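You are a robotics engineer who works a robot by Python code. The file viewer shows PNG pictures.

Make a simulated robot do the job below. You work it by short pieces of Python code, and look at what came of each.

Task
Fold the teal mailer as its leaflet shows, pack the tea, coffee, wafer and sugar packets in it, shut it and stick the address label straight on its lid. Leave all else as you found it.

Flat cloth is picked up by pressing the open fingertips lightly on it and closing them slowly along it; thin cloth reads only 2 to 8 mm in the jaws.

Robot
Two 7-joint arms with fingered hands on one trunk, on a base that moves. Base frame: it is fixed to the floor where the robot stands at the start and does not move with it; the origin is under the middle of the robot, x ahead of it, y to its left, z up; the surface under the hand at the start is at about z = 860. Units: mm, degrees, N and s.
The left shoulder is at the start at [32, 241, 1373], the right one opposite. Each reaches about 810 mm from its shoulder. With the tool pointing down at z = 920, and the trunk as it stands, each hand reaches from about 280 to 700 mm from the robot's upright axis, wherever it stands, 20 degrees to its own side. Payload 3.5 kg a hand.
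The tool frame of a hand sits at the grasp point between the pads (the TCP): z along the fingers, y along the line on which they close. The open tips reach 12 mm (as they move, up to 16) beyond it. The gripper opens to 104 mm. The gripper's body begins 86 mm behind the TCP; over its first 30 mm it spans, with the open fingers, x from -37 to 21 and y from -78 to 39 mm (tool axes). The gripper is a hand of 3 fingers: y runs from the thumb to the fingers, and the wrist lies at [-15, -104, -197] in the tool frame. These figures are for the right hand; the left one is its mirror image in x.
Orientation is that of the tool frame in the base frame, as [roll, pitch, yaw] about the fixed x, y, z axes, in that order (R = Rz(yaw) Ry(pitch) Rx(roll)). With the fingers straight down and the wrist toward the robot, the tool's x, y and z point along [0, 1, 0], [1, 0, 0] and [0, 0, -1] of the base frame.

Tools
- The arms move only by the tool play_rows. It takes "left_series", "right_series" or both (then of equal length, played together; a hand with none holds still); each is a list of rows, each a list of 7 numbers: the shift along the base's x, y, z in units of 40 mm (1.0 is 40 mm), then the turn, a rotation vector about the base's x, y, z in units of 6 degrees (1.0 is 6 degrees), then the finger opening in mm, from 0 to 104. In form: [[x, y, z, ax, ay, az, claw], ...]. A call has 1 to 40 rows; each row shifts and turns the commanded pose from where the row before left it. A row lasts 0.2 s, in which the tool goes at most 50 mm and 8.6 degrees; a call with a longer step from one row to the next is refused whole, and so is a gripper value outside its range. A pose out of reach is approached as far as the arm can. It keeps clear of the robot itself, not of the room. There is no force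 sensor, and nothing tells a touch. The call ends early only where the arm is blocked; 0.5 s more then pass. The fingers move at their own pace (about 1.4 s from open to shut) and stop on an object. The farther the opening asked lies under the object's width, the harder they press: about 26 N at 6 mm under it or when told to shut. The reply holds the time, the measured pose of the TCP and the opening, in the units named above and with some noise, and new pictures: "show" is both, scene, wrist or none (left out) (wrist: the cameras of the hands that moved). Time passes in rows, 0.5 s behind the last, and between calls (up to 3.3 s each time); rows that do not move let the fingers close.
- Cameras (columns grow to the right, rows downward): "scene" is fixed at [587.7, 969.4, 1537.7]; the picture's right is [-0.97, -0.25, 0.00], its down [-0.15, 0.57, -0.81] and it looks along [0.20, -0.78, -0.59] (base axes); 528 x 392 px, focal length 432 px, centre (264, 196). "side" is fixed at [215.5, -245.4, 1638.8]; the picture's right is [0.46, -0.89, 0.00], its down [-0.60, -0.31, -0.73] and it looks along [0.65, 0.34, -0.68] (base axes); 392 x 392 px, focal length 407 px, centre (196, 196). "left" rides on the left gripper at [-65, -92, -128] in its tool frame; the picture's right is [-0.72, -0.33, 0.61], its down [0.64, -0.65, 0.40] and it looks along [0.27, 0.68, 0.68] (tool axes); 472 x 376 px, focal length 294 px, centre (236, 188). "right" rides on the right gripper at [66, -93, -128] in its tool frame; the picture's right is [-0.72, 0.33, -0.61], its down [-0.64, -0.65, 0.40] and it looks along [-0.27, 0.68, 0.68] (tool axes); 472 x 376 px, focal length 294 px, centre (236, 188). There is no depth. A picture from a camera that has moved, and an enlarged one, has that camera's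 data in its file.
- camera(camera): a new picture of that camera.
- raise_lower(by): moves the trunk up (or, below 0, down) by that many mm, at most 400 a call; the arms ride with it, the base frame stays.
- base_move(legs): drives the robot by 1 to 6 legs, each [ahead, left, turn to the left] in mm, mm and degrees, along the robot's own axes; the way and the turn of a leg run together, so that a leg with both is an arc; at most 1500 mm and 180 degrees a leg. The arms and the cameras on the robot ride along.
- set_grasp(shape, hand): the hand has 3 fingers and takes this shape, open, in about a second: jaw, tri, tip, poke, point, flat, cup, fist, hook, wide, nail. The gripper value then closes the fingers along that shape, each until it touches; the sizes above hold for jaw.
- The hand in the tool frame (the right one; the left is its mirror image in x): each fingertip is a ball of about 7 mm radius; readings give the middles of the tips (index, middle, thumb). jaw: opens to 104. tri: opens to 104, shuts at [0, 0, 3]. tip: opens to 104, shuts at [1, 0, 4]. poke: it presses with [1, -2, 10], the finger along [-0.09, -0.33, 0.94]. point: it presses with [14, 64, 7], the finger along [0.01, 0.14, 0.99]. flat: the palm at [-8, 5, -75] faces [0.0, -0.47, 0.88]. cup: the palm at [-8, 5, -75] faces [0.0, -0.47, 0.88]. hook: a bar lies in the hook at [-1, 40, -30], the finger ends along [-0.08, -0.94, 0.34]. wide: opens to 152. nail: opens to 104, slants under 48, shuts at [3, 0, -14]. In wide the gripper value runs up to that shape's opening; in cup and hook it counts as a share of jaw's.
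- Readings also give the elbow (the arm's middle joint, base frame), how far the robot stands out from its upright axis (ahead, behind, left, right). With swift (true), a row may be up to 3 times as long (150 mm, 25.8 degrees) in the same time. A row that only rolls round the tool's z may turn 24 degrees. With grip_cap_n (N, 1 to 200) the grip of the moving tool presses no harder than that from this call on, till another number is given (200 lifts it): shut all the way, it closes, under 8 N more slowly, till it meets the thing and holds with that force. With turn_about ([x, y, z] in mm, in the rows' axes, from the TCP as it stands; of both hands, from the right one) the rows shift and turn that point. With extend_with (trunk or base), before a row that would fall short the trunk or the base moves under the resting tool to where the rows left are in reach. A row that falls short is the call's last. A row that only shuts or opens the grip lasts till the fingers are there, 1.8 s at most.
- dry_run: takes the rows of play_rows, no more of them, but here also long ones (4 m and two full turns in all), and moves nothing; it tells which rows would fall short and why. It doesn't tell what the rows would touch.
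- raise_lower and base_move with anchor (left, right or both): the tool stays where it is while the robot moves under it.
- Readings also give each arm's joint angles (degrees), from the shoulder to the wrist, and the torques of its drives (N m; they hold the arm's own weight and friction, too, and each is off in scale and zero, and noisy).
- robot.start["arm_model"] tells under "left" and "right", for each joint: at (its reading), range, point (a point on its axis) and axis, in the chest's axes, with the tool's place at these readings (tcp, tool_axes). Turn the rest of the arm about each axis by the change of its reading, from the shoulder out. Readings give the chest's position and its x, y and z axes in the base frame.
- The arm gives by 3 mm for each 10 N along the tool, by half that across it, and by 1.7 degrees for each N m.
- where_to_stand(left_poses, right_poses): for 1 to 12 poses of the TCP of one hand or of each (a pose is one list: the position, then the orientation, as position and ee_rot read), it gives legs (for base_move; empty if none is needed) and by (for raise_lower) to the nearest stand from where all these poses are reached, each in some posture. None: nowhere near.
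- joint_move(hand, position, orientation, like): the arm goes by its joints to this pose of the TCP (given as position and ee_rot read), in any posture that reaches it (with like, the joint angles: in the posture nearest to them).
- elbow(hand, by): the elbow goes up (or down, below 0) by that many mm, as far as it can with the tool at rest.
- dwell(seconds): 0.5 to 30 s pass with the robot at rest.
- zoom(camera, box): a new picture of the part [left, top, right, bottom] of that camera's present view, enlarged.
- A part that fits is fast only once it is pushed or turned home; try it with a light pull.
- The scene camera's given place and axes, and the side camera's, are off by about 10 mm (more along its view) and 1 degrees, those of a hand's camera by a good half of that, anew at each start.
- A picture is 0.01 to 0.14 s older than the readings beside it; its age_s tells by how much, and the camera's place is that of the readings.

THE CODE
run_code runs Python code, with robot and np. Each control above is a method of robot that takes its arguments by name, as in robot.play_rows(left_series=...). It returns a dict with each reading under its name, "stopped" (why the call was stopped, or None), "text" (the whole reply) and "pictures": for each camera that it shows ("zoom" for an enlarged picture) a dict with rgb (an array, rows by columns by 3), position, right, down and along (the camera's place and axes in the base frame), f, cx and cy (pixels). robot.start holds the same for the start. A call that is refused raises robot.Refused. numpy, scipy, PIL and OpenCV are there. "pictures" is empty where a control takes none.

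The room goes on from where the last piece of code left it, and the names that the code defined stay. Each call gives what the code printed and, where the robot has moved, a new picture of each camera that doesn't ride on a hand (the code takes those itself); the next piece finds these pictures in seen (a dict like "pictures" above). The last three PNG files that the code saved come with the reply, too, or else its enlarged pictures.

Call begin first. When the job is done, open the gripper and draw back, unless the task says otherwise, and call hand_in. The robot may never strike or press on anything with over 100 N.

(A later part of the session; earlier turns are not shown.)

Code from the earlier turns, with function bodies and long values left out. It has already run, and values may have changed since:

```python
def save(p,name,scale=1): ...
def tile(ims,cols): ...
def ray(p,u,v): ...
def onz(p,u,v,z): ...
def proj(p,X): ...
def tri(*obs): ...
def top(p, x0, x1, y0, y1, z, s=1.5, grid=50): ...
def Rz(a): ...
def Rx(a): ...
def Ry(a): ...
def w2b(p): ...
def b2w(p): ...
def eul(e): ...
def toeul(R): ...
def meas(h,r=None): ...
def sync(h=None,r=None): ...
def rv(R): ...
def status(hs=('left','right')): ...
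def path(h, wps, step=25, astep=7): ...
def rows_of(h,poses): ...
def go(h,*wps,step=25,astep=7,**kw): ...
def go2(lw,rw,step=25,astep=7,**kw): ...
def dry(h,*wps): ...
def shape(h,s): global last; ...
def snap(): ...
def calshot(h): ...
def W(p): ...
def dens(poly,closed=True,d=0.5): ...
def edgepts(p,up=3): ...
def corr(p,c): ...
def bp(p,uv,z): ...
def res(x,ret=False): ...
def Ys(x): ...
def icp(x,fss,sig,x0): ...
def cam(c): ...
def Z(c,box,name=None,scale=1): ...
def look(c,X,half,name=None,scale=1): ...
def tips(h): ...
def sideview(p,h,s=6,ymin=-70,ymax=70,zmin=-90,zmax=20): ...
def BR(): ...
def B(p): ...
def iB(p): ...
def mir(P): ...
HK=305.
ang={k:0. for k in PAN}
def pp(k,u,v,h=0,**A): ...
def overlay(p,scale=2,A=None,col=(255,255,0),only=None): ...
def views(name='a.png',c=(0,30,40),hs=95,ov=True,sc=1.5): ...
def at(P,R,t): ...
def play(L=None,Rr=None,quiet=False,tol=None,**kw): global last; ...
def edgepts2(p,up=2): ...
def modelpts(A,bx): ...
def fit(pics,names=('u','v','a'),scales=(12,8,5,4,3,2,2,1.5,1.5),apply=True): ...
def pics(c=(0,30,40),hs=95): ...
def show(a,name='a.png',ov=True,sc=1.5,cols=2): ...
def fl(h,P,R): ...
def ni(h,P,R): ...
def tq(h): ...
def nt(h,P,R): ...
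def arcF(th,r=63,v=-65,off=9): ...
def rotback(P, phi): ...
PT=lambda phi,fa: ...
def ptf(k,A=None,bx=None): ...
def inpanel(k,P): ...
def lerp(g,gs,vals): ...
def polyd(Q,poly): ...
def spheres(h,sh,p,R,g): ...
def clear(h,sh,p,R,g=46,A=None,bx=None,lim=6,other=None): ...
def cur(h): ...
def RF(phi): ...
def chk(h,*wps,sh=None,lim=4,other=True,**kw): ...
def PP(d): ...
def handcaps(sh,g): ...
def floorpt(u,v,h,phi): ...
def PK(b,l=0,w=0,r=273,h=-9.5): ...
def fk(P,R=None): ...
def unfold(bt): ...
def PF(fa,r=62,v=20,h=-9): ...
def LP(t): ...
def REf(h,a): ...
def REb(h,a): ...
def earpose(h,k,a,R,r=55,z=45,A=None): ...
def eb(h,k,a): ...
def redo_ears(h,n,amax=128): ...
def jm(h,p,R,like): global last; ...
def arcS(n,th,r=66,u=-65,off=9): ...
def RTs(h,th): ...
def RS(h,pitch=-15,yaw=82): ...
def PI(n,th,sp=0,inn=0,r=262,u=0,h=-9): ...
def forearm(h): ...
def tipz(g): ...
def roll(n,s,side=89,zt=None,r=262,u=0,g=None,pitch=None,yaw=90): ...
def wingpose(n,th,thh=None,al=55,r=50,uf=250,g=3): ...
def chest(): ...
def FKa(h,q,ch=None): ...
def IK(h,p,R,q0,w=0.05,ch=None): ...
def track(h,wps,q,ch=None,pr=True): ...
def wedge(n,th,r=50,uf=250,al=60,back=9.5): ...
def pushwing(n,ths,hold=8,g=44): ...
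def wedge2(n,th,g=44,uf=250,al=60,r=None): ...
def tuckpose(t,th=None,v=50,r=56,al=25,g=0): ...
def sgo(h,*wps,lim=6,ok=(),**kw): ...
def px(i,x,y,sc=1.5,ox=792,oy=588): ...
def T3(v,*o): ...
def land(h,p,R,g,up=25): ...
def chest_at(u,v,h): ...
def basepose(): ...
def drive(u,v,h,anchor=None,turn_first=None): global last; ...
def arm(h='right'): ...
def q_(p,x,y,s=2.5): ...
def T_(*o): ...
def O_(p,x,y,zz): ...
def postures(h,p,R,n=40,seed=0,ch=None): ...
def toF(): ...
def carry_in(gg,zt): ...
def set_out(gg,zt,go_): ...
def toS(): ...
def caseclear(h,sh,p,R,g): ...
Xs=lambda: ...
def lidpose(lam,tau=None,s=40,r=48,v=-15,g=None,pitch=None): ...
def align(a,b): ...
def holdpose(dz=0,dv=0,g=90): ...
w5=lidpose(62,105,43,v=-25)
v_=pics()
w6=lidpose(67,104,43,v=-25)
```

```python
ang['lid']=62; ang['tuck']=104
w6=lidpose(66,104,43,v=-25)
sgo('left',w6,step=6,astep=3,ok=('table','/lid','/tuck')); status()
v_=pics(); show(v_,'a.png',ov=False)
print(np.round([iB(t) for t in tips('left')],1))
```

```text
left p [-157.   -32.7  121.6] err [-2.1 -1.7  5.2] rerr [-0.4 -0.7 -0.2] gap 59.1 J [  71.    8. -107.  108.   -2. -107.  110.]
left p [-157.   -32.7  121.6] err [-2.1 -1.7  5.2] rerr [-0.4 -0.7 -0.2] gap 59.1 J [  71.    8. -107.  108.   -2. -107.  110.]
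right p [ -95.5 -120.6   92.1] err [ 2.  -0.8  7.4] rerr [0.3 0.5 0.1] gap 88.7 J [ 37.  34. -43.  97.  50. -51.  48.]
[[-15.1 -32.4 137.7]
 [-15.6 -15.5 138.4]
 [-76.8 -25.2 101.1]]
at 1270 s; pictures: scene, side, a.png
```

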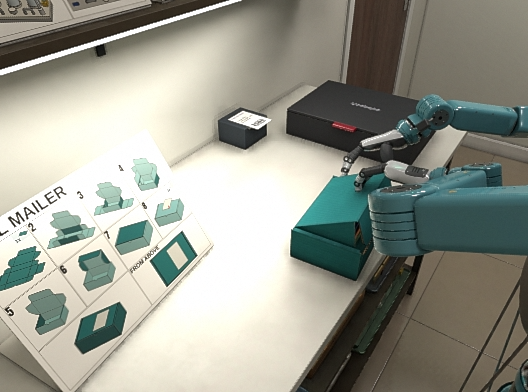

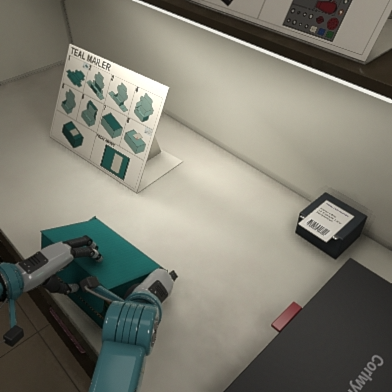

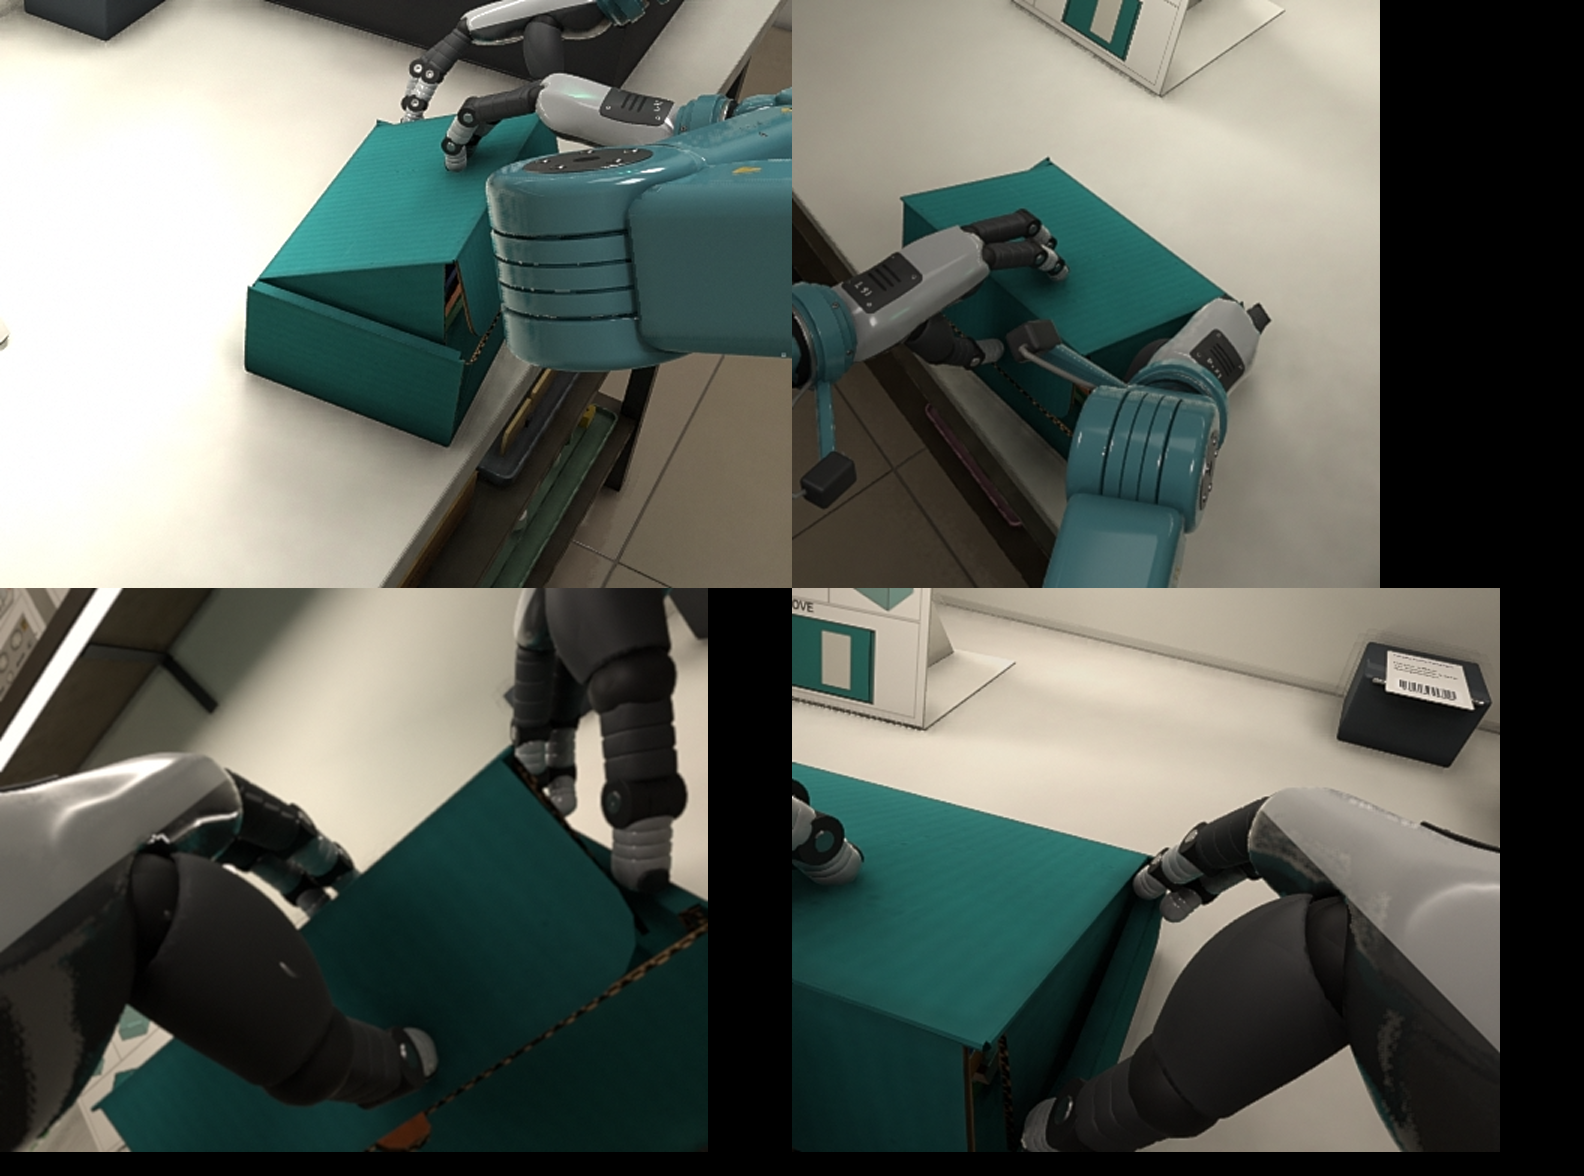

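```python
z1=Z('left',(220,180,472,376)); z2=look('scene',B([-76,100,82]),30); z3=look('side',B([-76,-70,82]),40)
def bright(p,g=0.55):
    q=dict(p); q['rgb']=(255*(p['rgb']/255.)**g).astype(np.uint8); return q
show([bright(z1),bright(z2),bright(z3)],'a.png',ov=False,sc=1.5)
```

```text
at 1270 s; pictures: a.png
```

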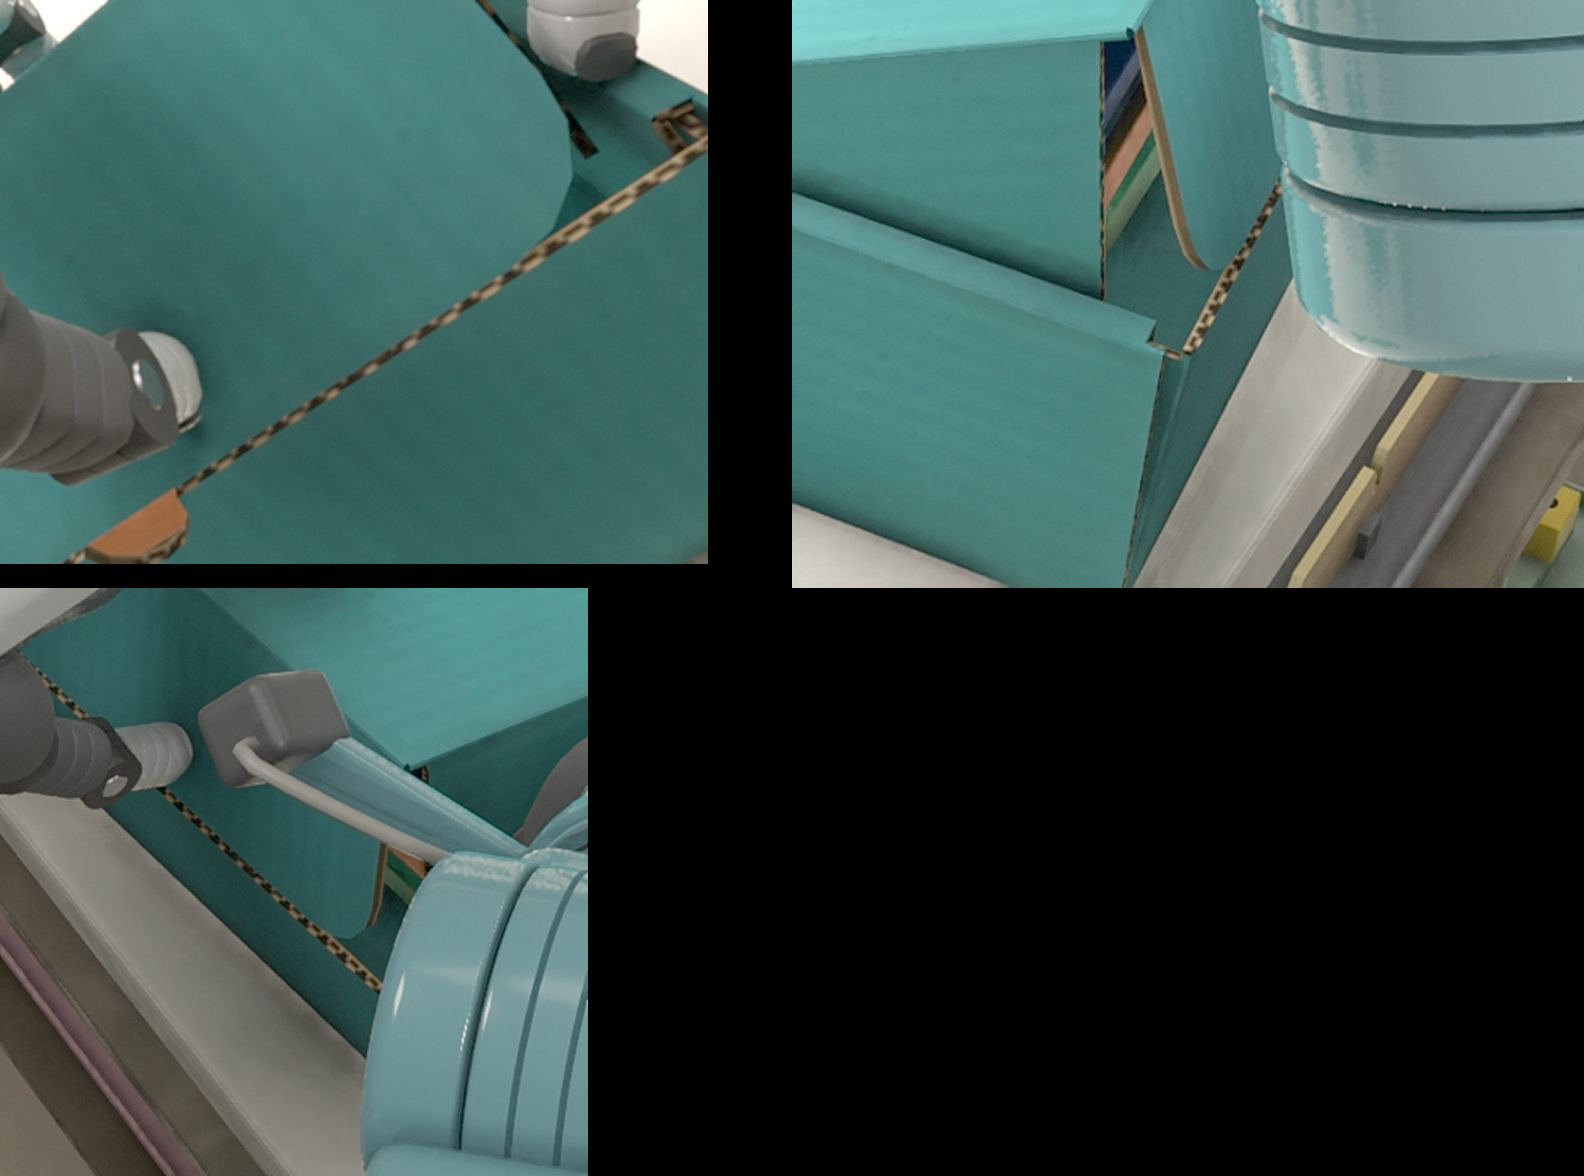

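```python
OKL=('table','/lid','/tuck')
wa=lidpose(58,104,43,v=-25); wb_=lidpose(58,112,43,v=-25); wc=lidpose(61.5,112,43,v=-25)
for w in (wa,wb_,wc): print(np.round(w[0],1),round(w[2],1), np.round(iB(w[0]+w[1]@np.array([0,-w[2]/2-8,2])),1))
sgo('left',wa,wb_+(4,),wc,step=6,astep=3,ok=OKL); status(('left',))
print(np.round([iB(t) for t in tips('left')],1))
z1=Z('left',(220,180,472,376)); z2=look('scene',B([-76,100,82]),30); z3=look('side',B([-76,-70,82]),40)
show([bright(z1),bright(z2),bright(z3)],'a.png',ov=False,sc=1.5)
```

```text
[-148.8  -30.3  133.3] 55.5 [-72.9 -25.  117.4]
[-145.9  -30.   131.8] 51.1 [-66.7 -25.  114.5]
[-148.8  -30.3  124.7] 51.1 [-68.5 -25.  105.7]
left p [-150.2  -31.4  125.2] err [-1.4 -1.1  0.5] rerr [ 0.  -0.2 -0.1] gap 49.4 J [  72.    8. -106.  108.   -1. -107.  109.]
left p [-150.2  -31.4  125.2] err [-1.4 -1.1  0.5] rerr [ 0.  -0.2 -0.1] gap 49.4 J [  72.    8. -106.  108.   -1. -107.  109.]
[[-12.6 -32.4 137.9]
 [-11.8 -15.1 138.6]
 [-68.2 -24.5 106.2]]
at 1273 s; pictures: scene, side, a.png
```

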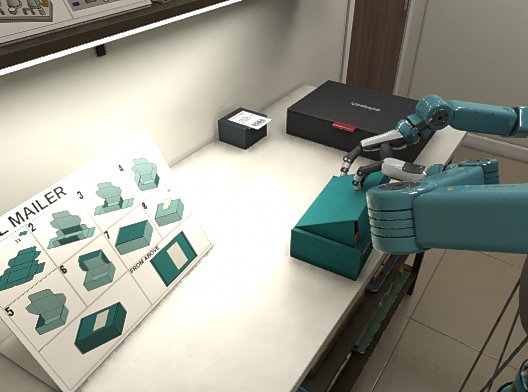

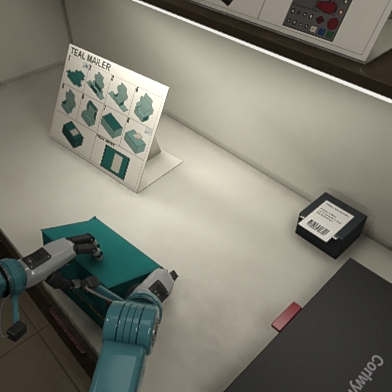

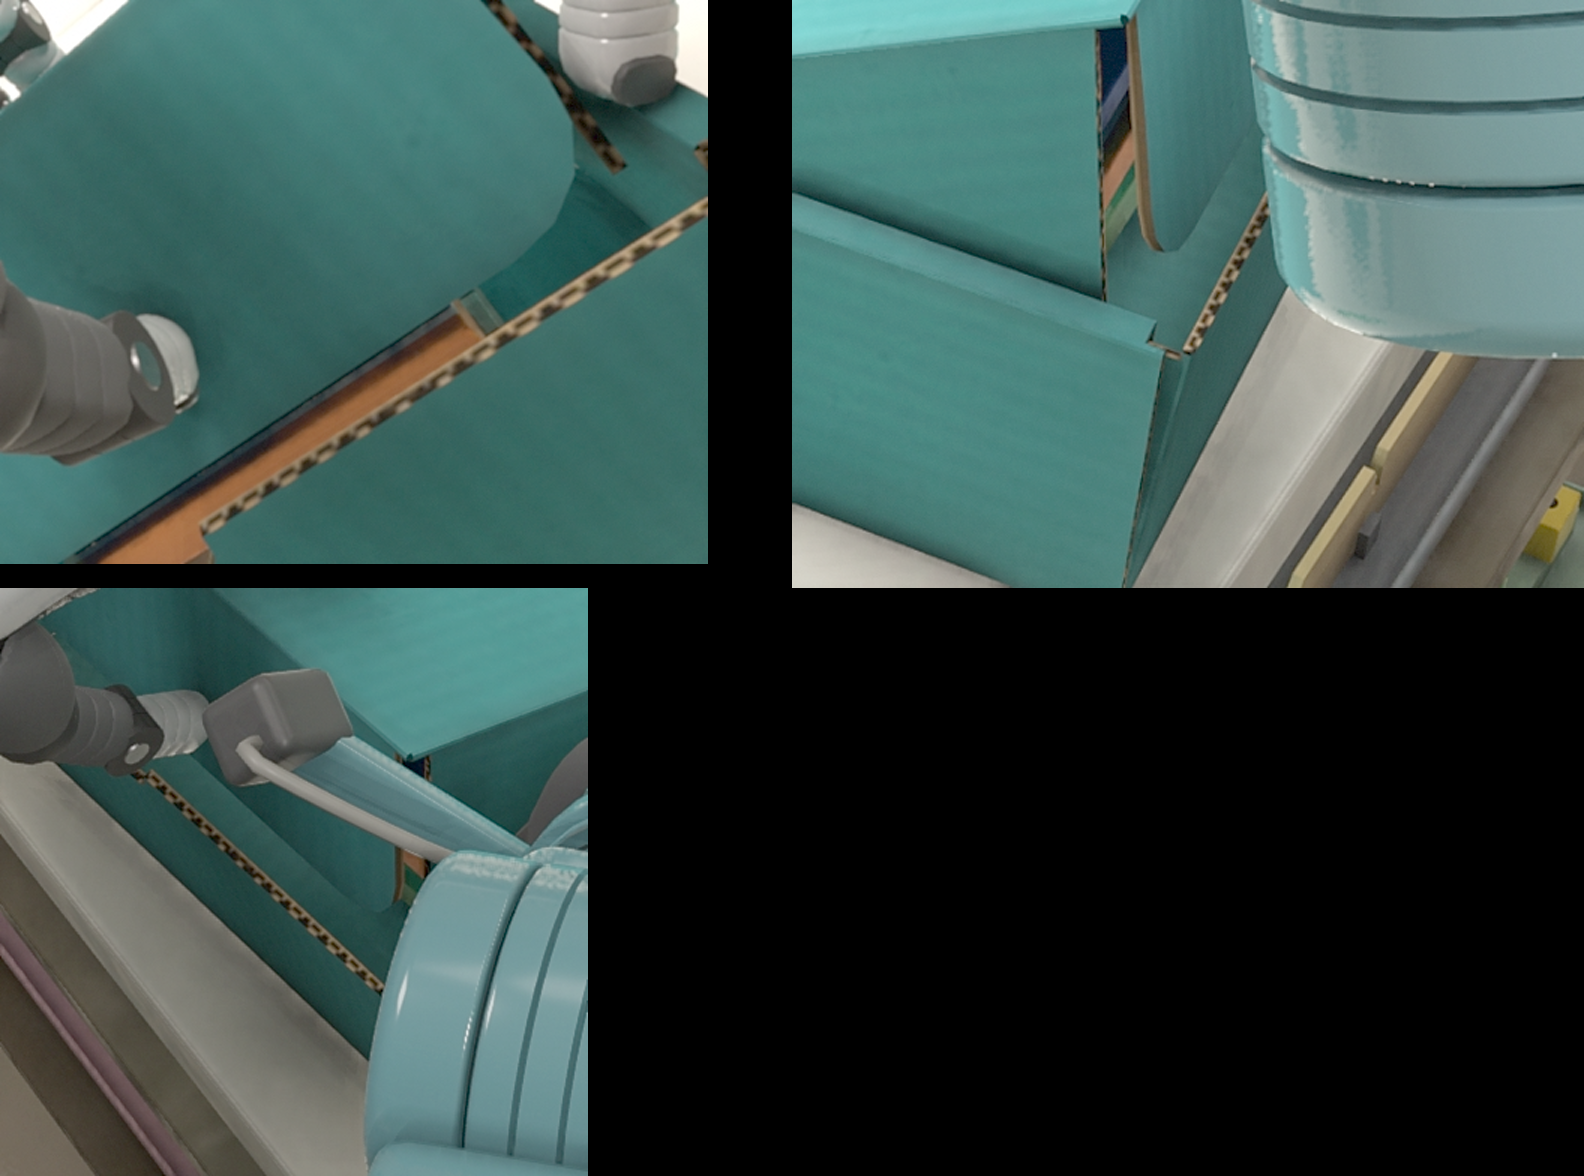

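```python
wd=lidpose(66,110,43,v=-25)
sgo('left',wd,step=6,astep=3,ok=OKL); status(('left',))
print(np.round([iB(t) for t in tips('left')],1))
def three():
    z1=Z('left',(220,180,472,376)); z2=look('scene',B([-76,100,82]),30); z3=look('side',B([-76,-70,82]),40)
    show([bright(z1),bright(z2),bright(z3),cam('right')],'a.png',ov=False,sc=1.5)
three()
```

```text
left p [-154.9  -32.5  114.9] err [-2.3 -1.7 -0.7] rerr [-0.2 -0.1 -0.2] gap 53.3 J [  70.    7. -109.  106.   -6. -108.  111.]
left p [-154.9  -32.5  114.9] err [-2.3 -1.7 -0.7] rerr [-0.2 -0.1 -0.2] gap 53.3 J [  70.    7. -109.  106.   -6. -108.  111.]
[[-16.6 -32.1 130.3]
 [-16.2 -15.8 130.7]
 [-74.7 -26.2  92.2]]
at 1274 s; pictures: scene, side, a.png
```

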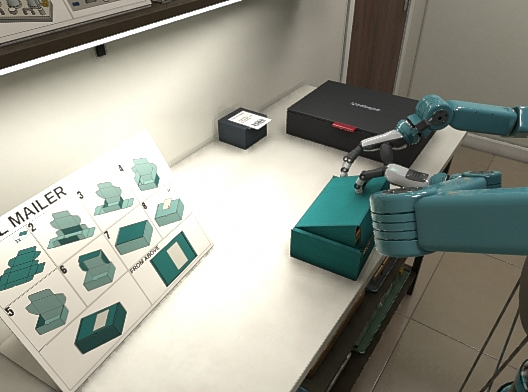

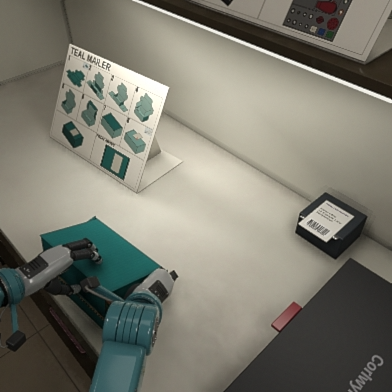

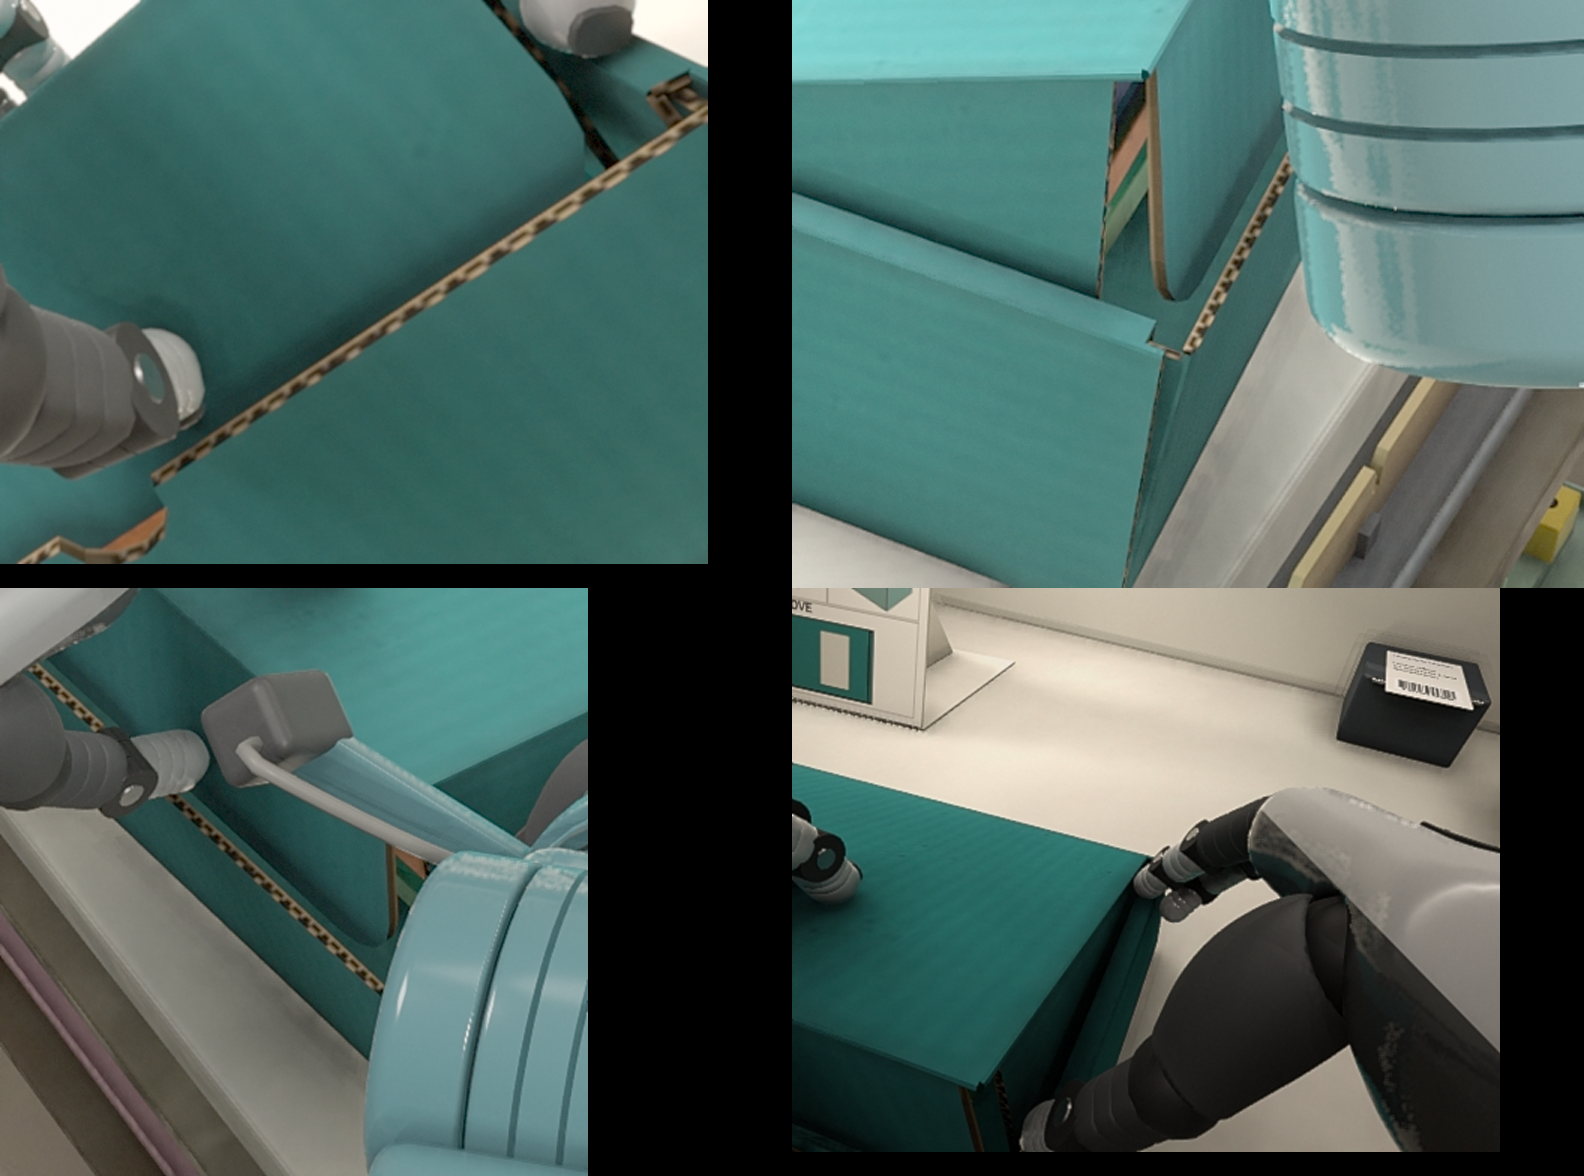

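```python
ang['lid']=66; ang['tuck']=104
ws=[lidpose(66.5,s=43,v=-25,g=57,pitch=-22),lidpose(68,s=43,v=-25,g=66,pitch=-8),lidpose(72,s=43,v=-25,g=72,pitch=5),lidpose(80,s=43,v=-25,g=72,pitch=10)]
for w in ws: print(np.round(w[0],1),round(w[2],1), np.round(iB(w[0]+w[1]@np.array([0,-w[2]/2-8,2])),1))
print(dry('left',*ws)); print(chk('left',*ws,lim=10))
sgo('left',*ws,step=7,astep=4,ok=OKL+('/wing',)); status()
print(np.round([iB(t) for t in tips('left')],1))
v_=pics(); show(v_,'a.png',ov=False)
```

```text
[-158.   -31.4  120.6] 57.0 [-83.1 -25.  105.1]
[-165.1  -32.3  126.1] 66.0 [-97.5 -25.  118.4]
[-170.5  -32.9  128.8] 72.0 [-106.7  -25.   130.6]
[-174.4  -33.4  118.5] 72.0 [-110.3  -25.   124.2]
every row is in reach
left fingertips at the last pose, as now bent (base frame): [[557.0, 159.0, 969.0], [562.0, 176.0, 969.0], [493.0, 184.0, 982.0]]
{'middletip/lid': (-8, 9), 'indextip/lid': (-8, 9), 'thumbtip/tuck': (0, 0), 'index/lid': (-9, 9), 'middle/lid': (-9, 9)}
left p [-175.5  -35.1  118.9] err [-1.1 -1.7  0.4] rerr [-0.3 -0.4 -0.3] gap 72.2 J [ 72.  12. -83. 100.  41. -96.  90.]
left p [-175.5  -35.1  118.9] err [-1.1 -1.7  0.4] rerr [-0.3 -0.4 -0.3] gap 72.2 J [ 72.  12. -83. 100.  41. -96.  90.]
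right p [ -95.1 -120.6   91.8] err [ 2.4 -0.8  7.1] rerr [0.3 0.5 0.2] gap 88.7 J [ 37.  34. -43.  97.  50. -51.  48.]
[[ -26.3  -32.   107.9]
 [ -26.7  -14.6  107.9]
 [-110.9  -26.1  122.8]]
at 1277 s; pictures: scene, side, a.png
```

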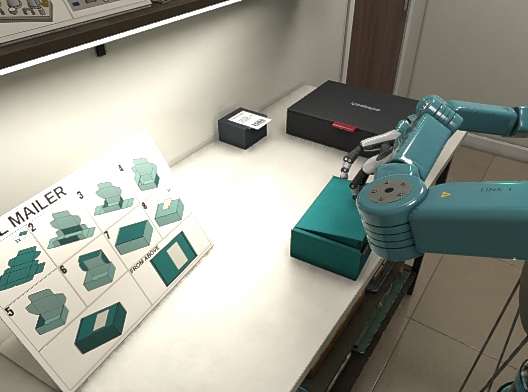

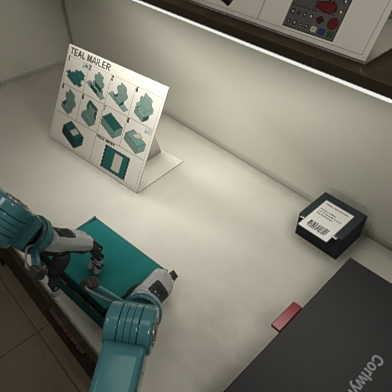

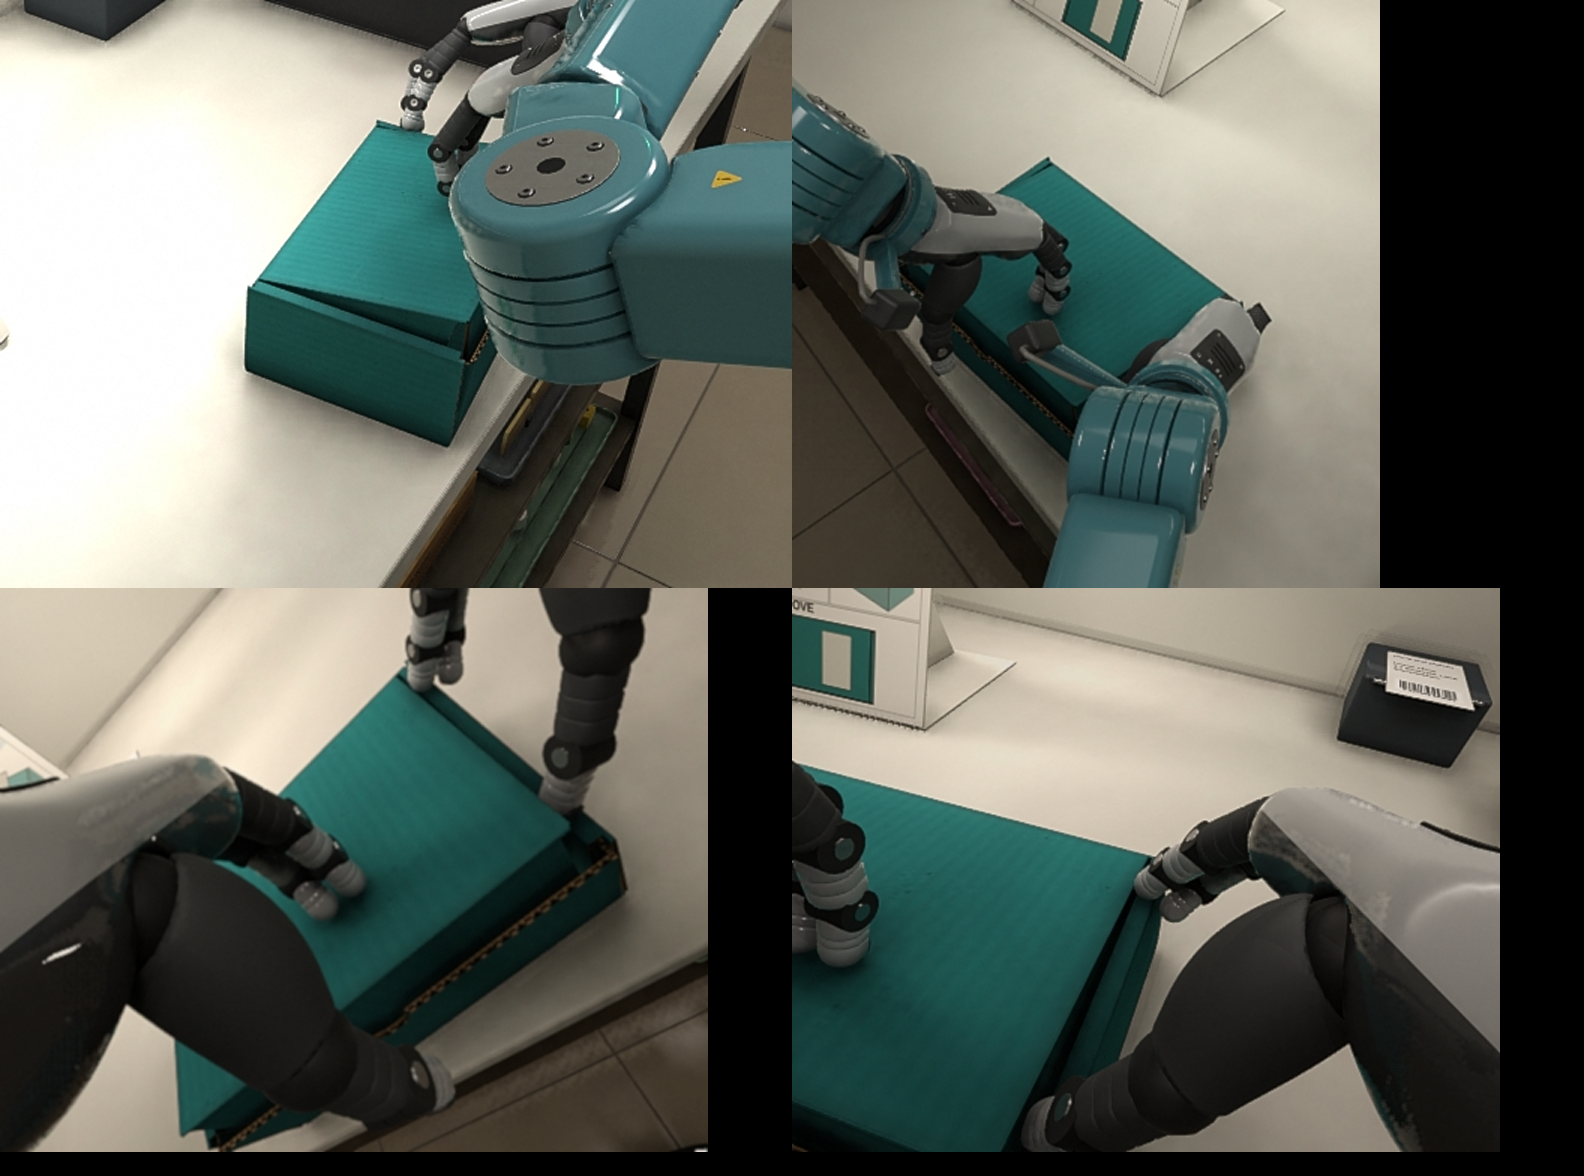

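```python
ang['lid']=80
p0,R_,g_=holdpose(4,-2); p1=holdpose(30,-25)[0]; p2=holdpose(70,-70)[0]
print(dry('right',(p0,R_,g_),(p1,R_,g_),(p2,R_,g_)))
go('right',(p0,R_,g_),(p1,R_,g_),(p2,R_,g_),step=10)
ws=[lidpose(85,s=43,v=-25,g=72,pitch=10),lidpose(90,s=43,v=-25,g=72,pitch=10)]
sgo('left',*ws,step=4,astep=4,ok=OKL+('/wing',)); status()
print(np.round([iB(t) for t in tips('left')],1))
v_=pics(); ang['lid']=90; ang['tuck']=85; fit(v_,('u','v','a','lid','back'),apply=False); show(v_,'a.png',ov=False)
```

```text
every row is in reach
right fingertips at the last pose, as now bent (base frame): [[601.0, -11.0, 1021.0], [597.0, -24.0, 1011.0], [500.0, 15.0, 1021.0]]
right p [ -90.7 -189.8  161.9] err [ 1.2 -1.3  1.2] rerr [0.1 0.  0.1] gap 91.0 J [ 41.  44. -37. 102.  64. -57.  43.]
left p [-177.   -34.6  100.6] err [ 0.4 -0.8  0.2] rerr [-0.3 -0.4 -0.3] gap 72.7 J [ 70.  12. -85. 100.  39. -95.  91.]
left p [-177.   -34.6  100.6] err [ 0.4 -0.8  0.2] rerr [-0.3 -0.4 -0.3] gap 72.7 J [ 70.  12. -85. 100.  39. -95.  91.]
right p [ -90.6 -189.4  161.5] err [ 1.2 -1.   0.8] rerr [0.1 0.  0.1] gap 91.0 J [ 41.  44. -37. 102.  64. -57.  43.]
[[ -27.7  -31.3   89.6]
 [ -27.   -15.4   89.5]
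 [-112.4  -25.5  104.5]]
fit {'u': -109.2, 'v': -1.1, 'a': 7.4, 'lid': 85.7, 'back': 91.5} [(330, 835), (209, 649), (97, 276), (146, 354)]
at 1282 s; pictures: scene, side, a.png
```

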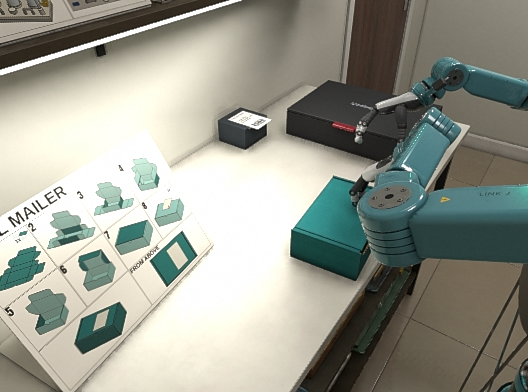

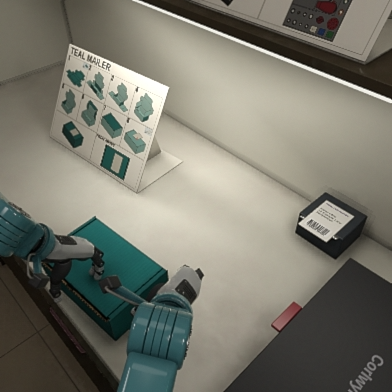

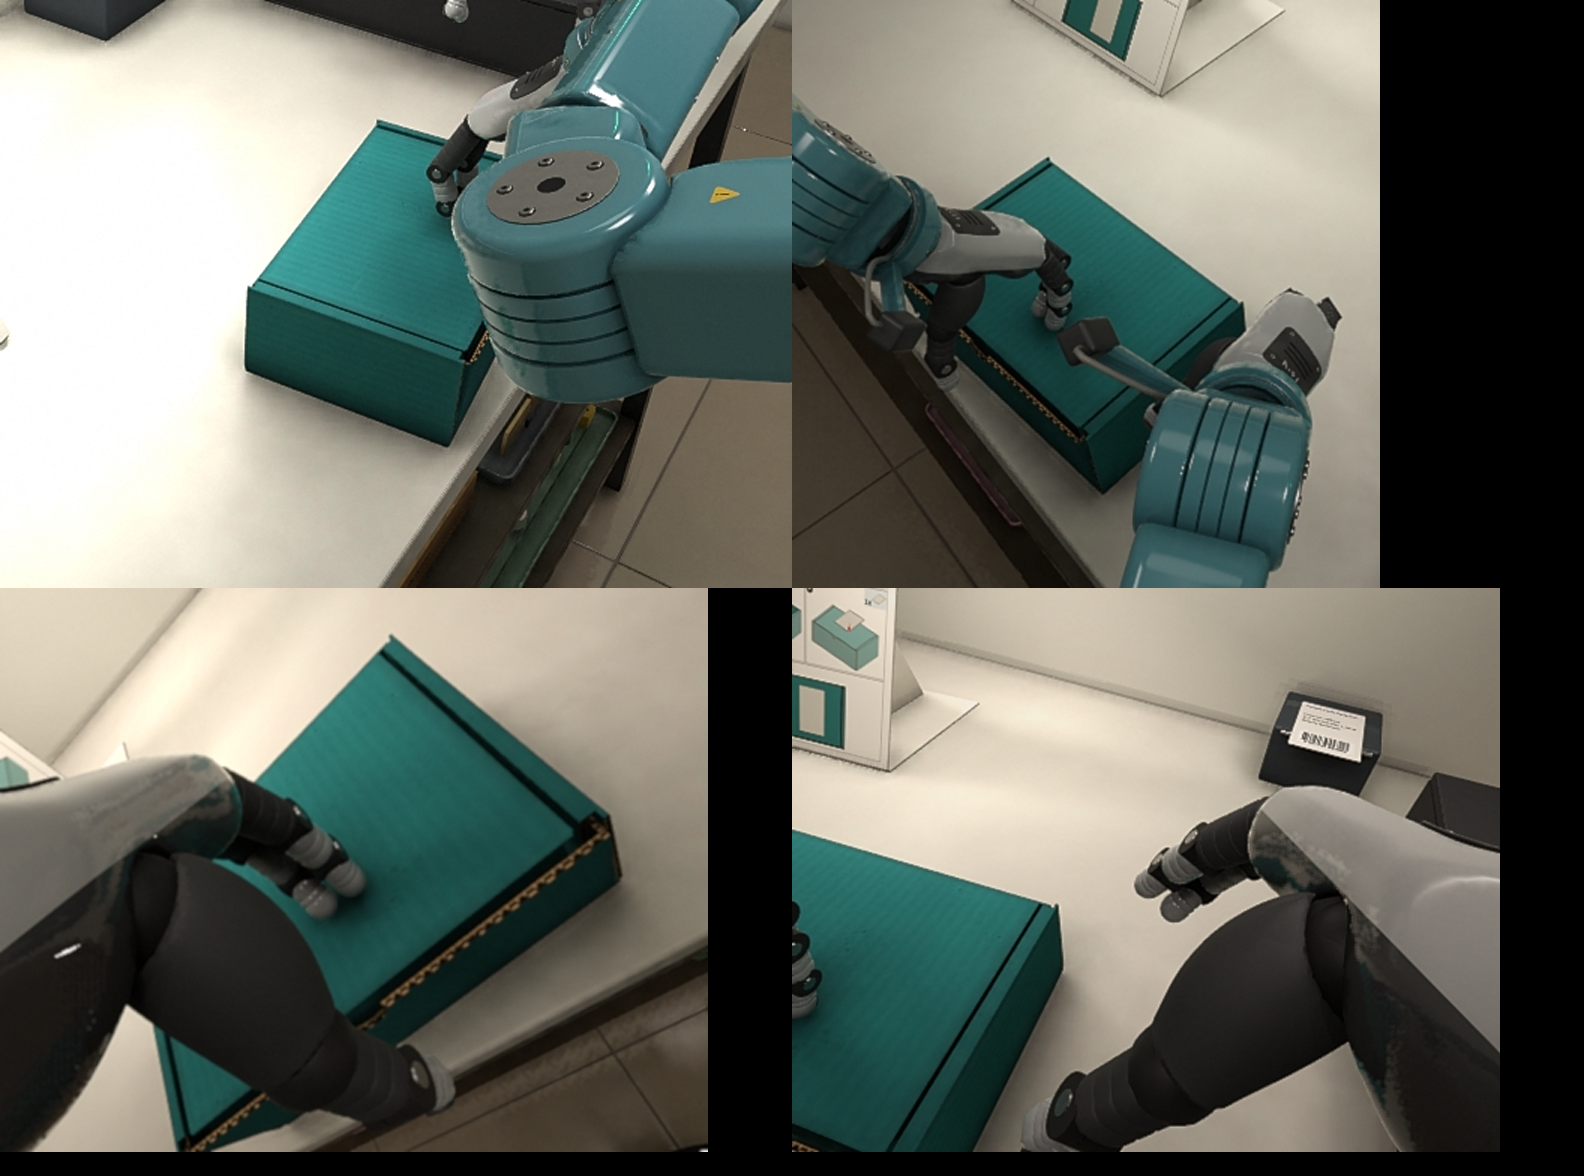

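```python
go('left',lidpose(91.7,s=43,v=-25,g=72,pitch=10),step=2); status(('left',))
print(np.round([iB(t) for t in tips('left')],1))
robot.dwell(seconds=30)
v1=[look('scene',B([0,60,60]),60),cam('left')]
p,R,g=lidpose(90,s=43,v=-25,g=72,pitch=10)
go('left',(p+[0,0,6],R,g),step=2); go('left',(p+[0,0,45],R,g),step=8)
robot.dwell(seconds=2)
v_=pics(); fit(v_,('u','v','a','lid'),apply=False); show(v_,'a.png',ov=False); show(v1,'b.png',ov=False)
```

```text
left p [-179.4  -33.2   98.4] err [-1.8  0.6  1.1] rerr [-0.3 -0.3 -0.3] gap 72.8 J [ 70.  12. -85. 100.  39. -95.  91.]
left p [-179.4  -33.2   98.4] err [-1.8  0.6  1.1] rerr [-0.3 -0.3 -0.3] gap 72.8 J [ 70.  12. -85. 100.  39. -95.  91.]
[[ -29.9  -29.7   87.4]
 [ -28.4  -13.5   87.2]
 [-114.6  -23.8  102.4]]
left p [-180.3  -33.9  106.7] err [-2.9 -0.1  0.3] rerr [-0.3 -0.3 -0.3] gap 72.7 J [ 70.  12. -84. 101.  40. -96.  91.]
left p [-180.4  -33.5  147.3] err [-2.9  0.3  1.9] rerr [-0.3 -0.3 -0.3] gap 72.7 J [  74.   12.  -81.  103.   44. -100.   91.]
fit {'u': -110.2, 'v': -2.2, 'a': 7.0, 'lid': 94.5} [(338, 910), (174, 652), (130, 223), (170, 347)]
at 1318 s; pictures: scene, side, a.png, b.png
```

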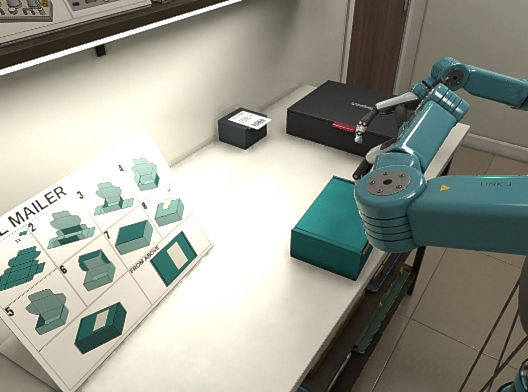

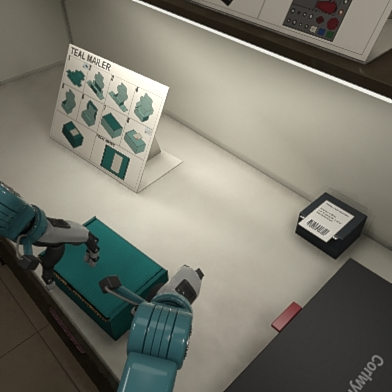

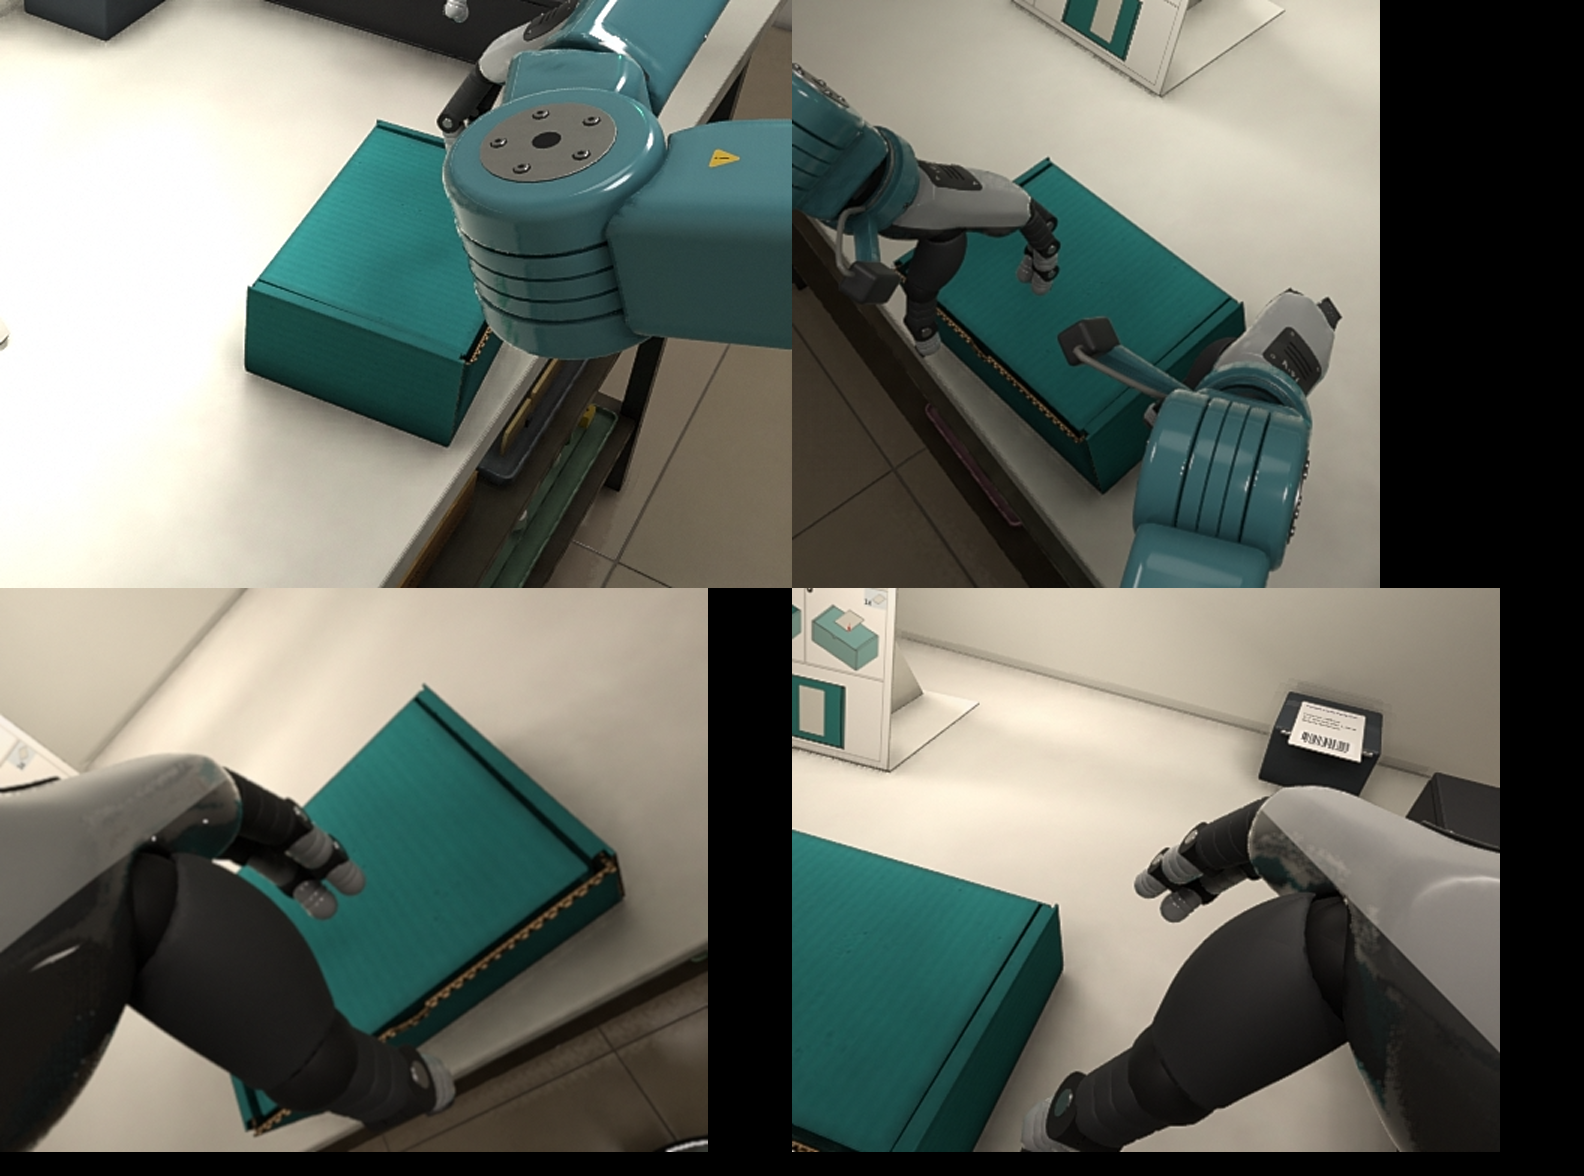

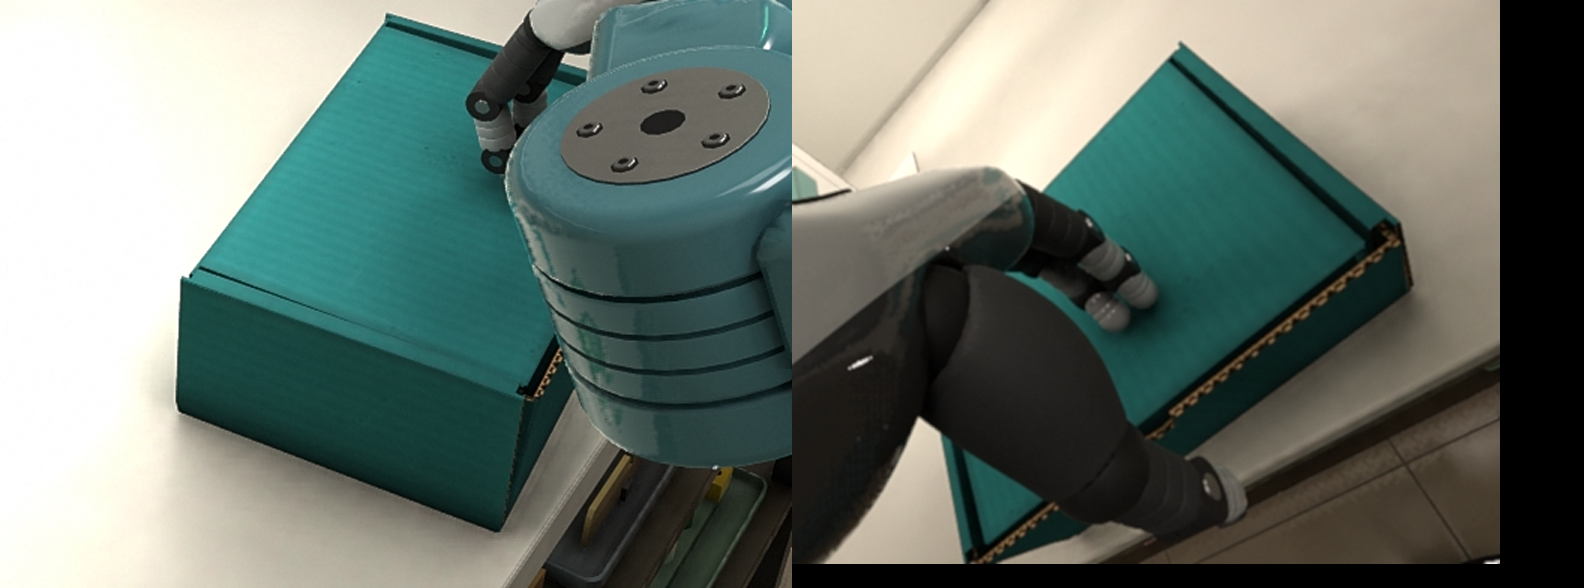

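```python
ang['lid']=91
z1=Z('side',(92,135,140,183)); z2=Z('scene',(140,225,212,298)); z3=Z('scene',(60,285,140,360)); z4=Z('scene',(145,185,195,235))
show([z1,z2,z3,z4],'a.png',ov=False,sc=1.5)
z5=Z('side',(118,115,162,159)); z6=Z('side',(55,112,95,156)); z7=Z('right',(0,0,100,125))
show([z5,z6,z7],'b.png',ov=False,sc=1.5)
```

```text
at 1318 s; pictures: a.png, b.png
```

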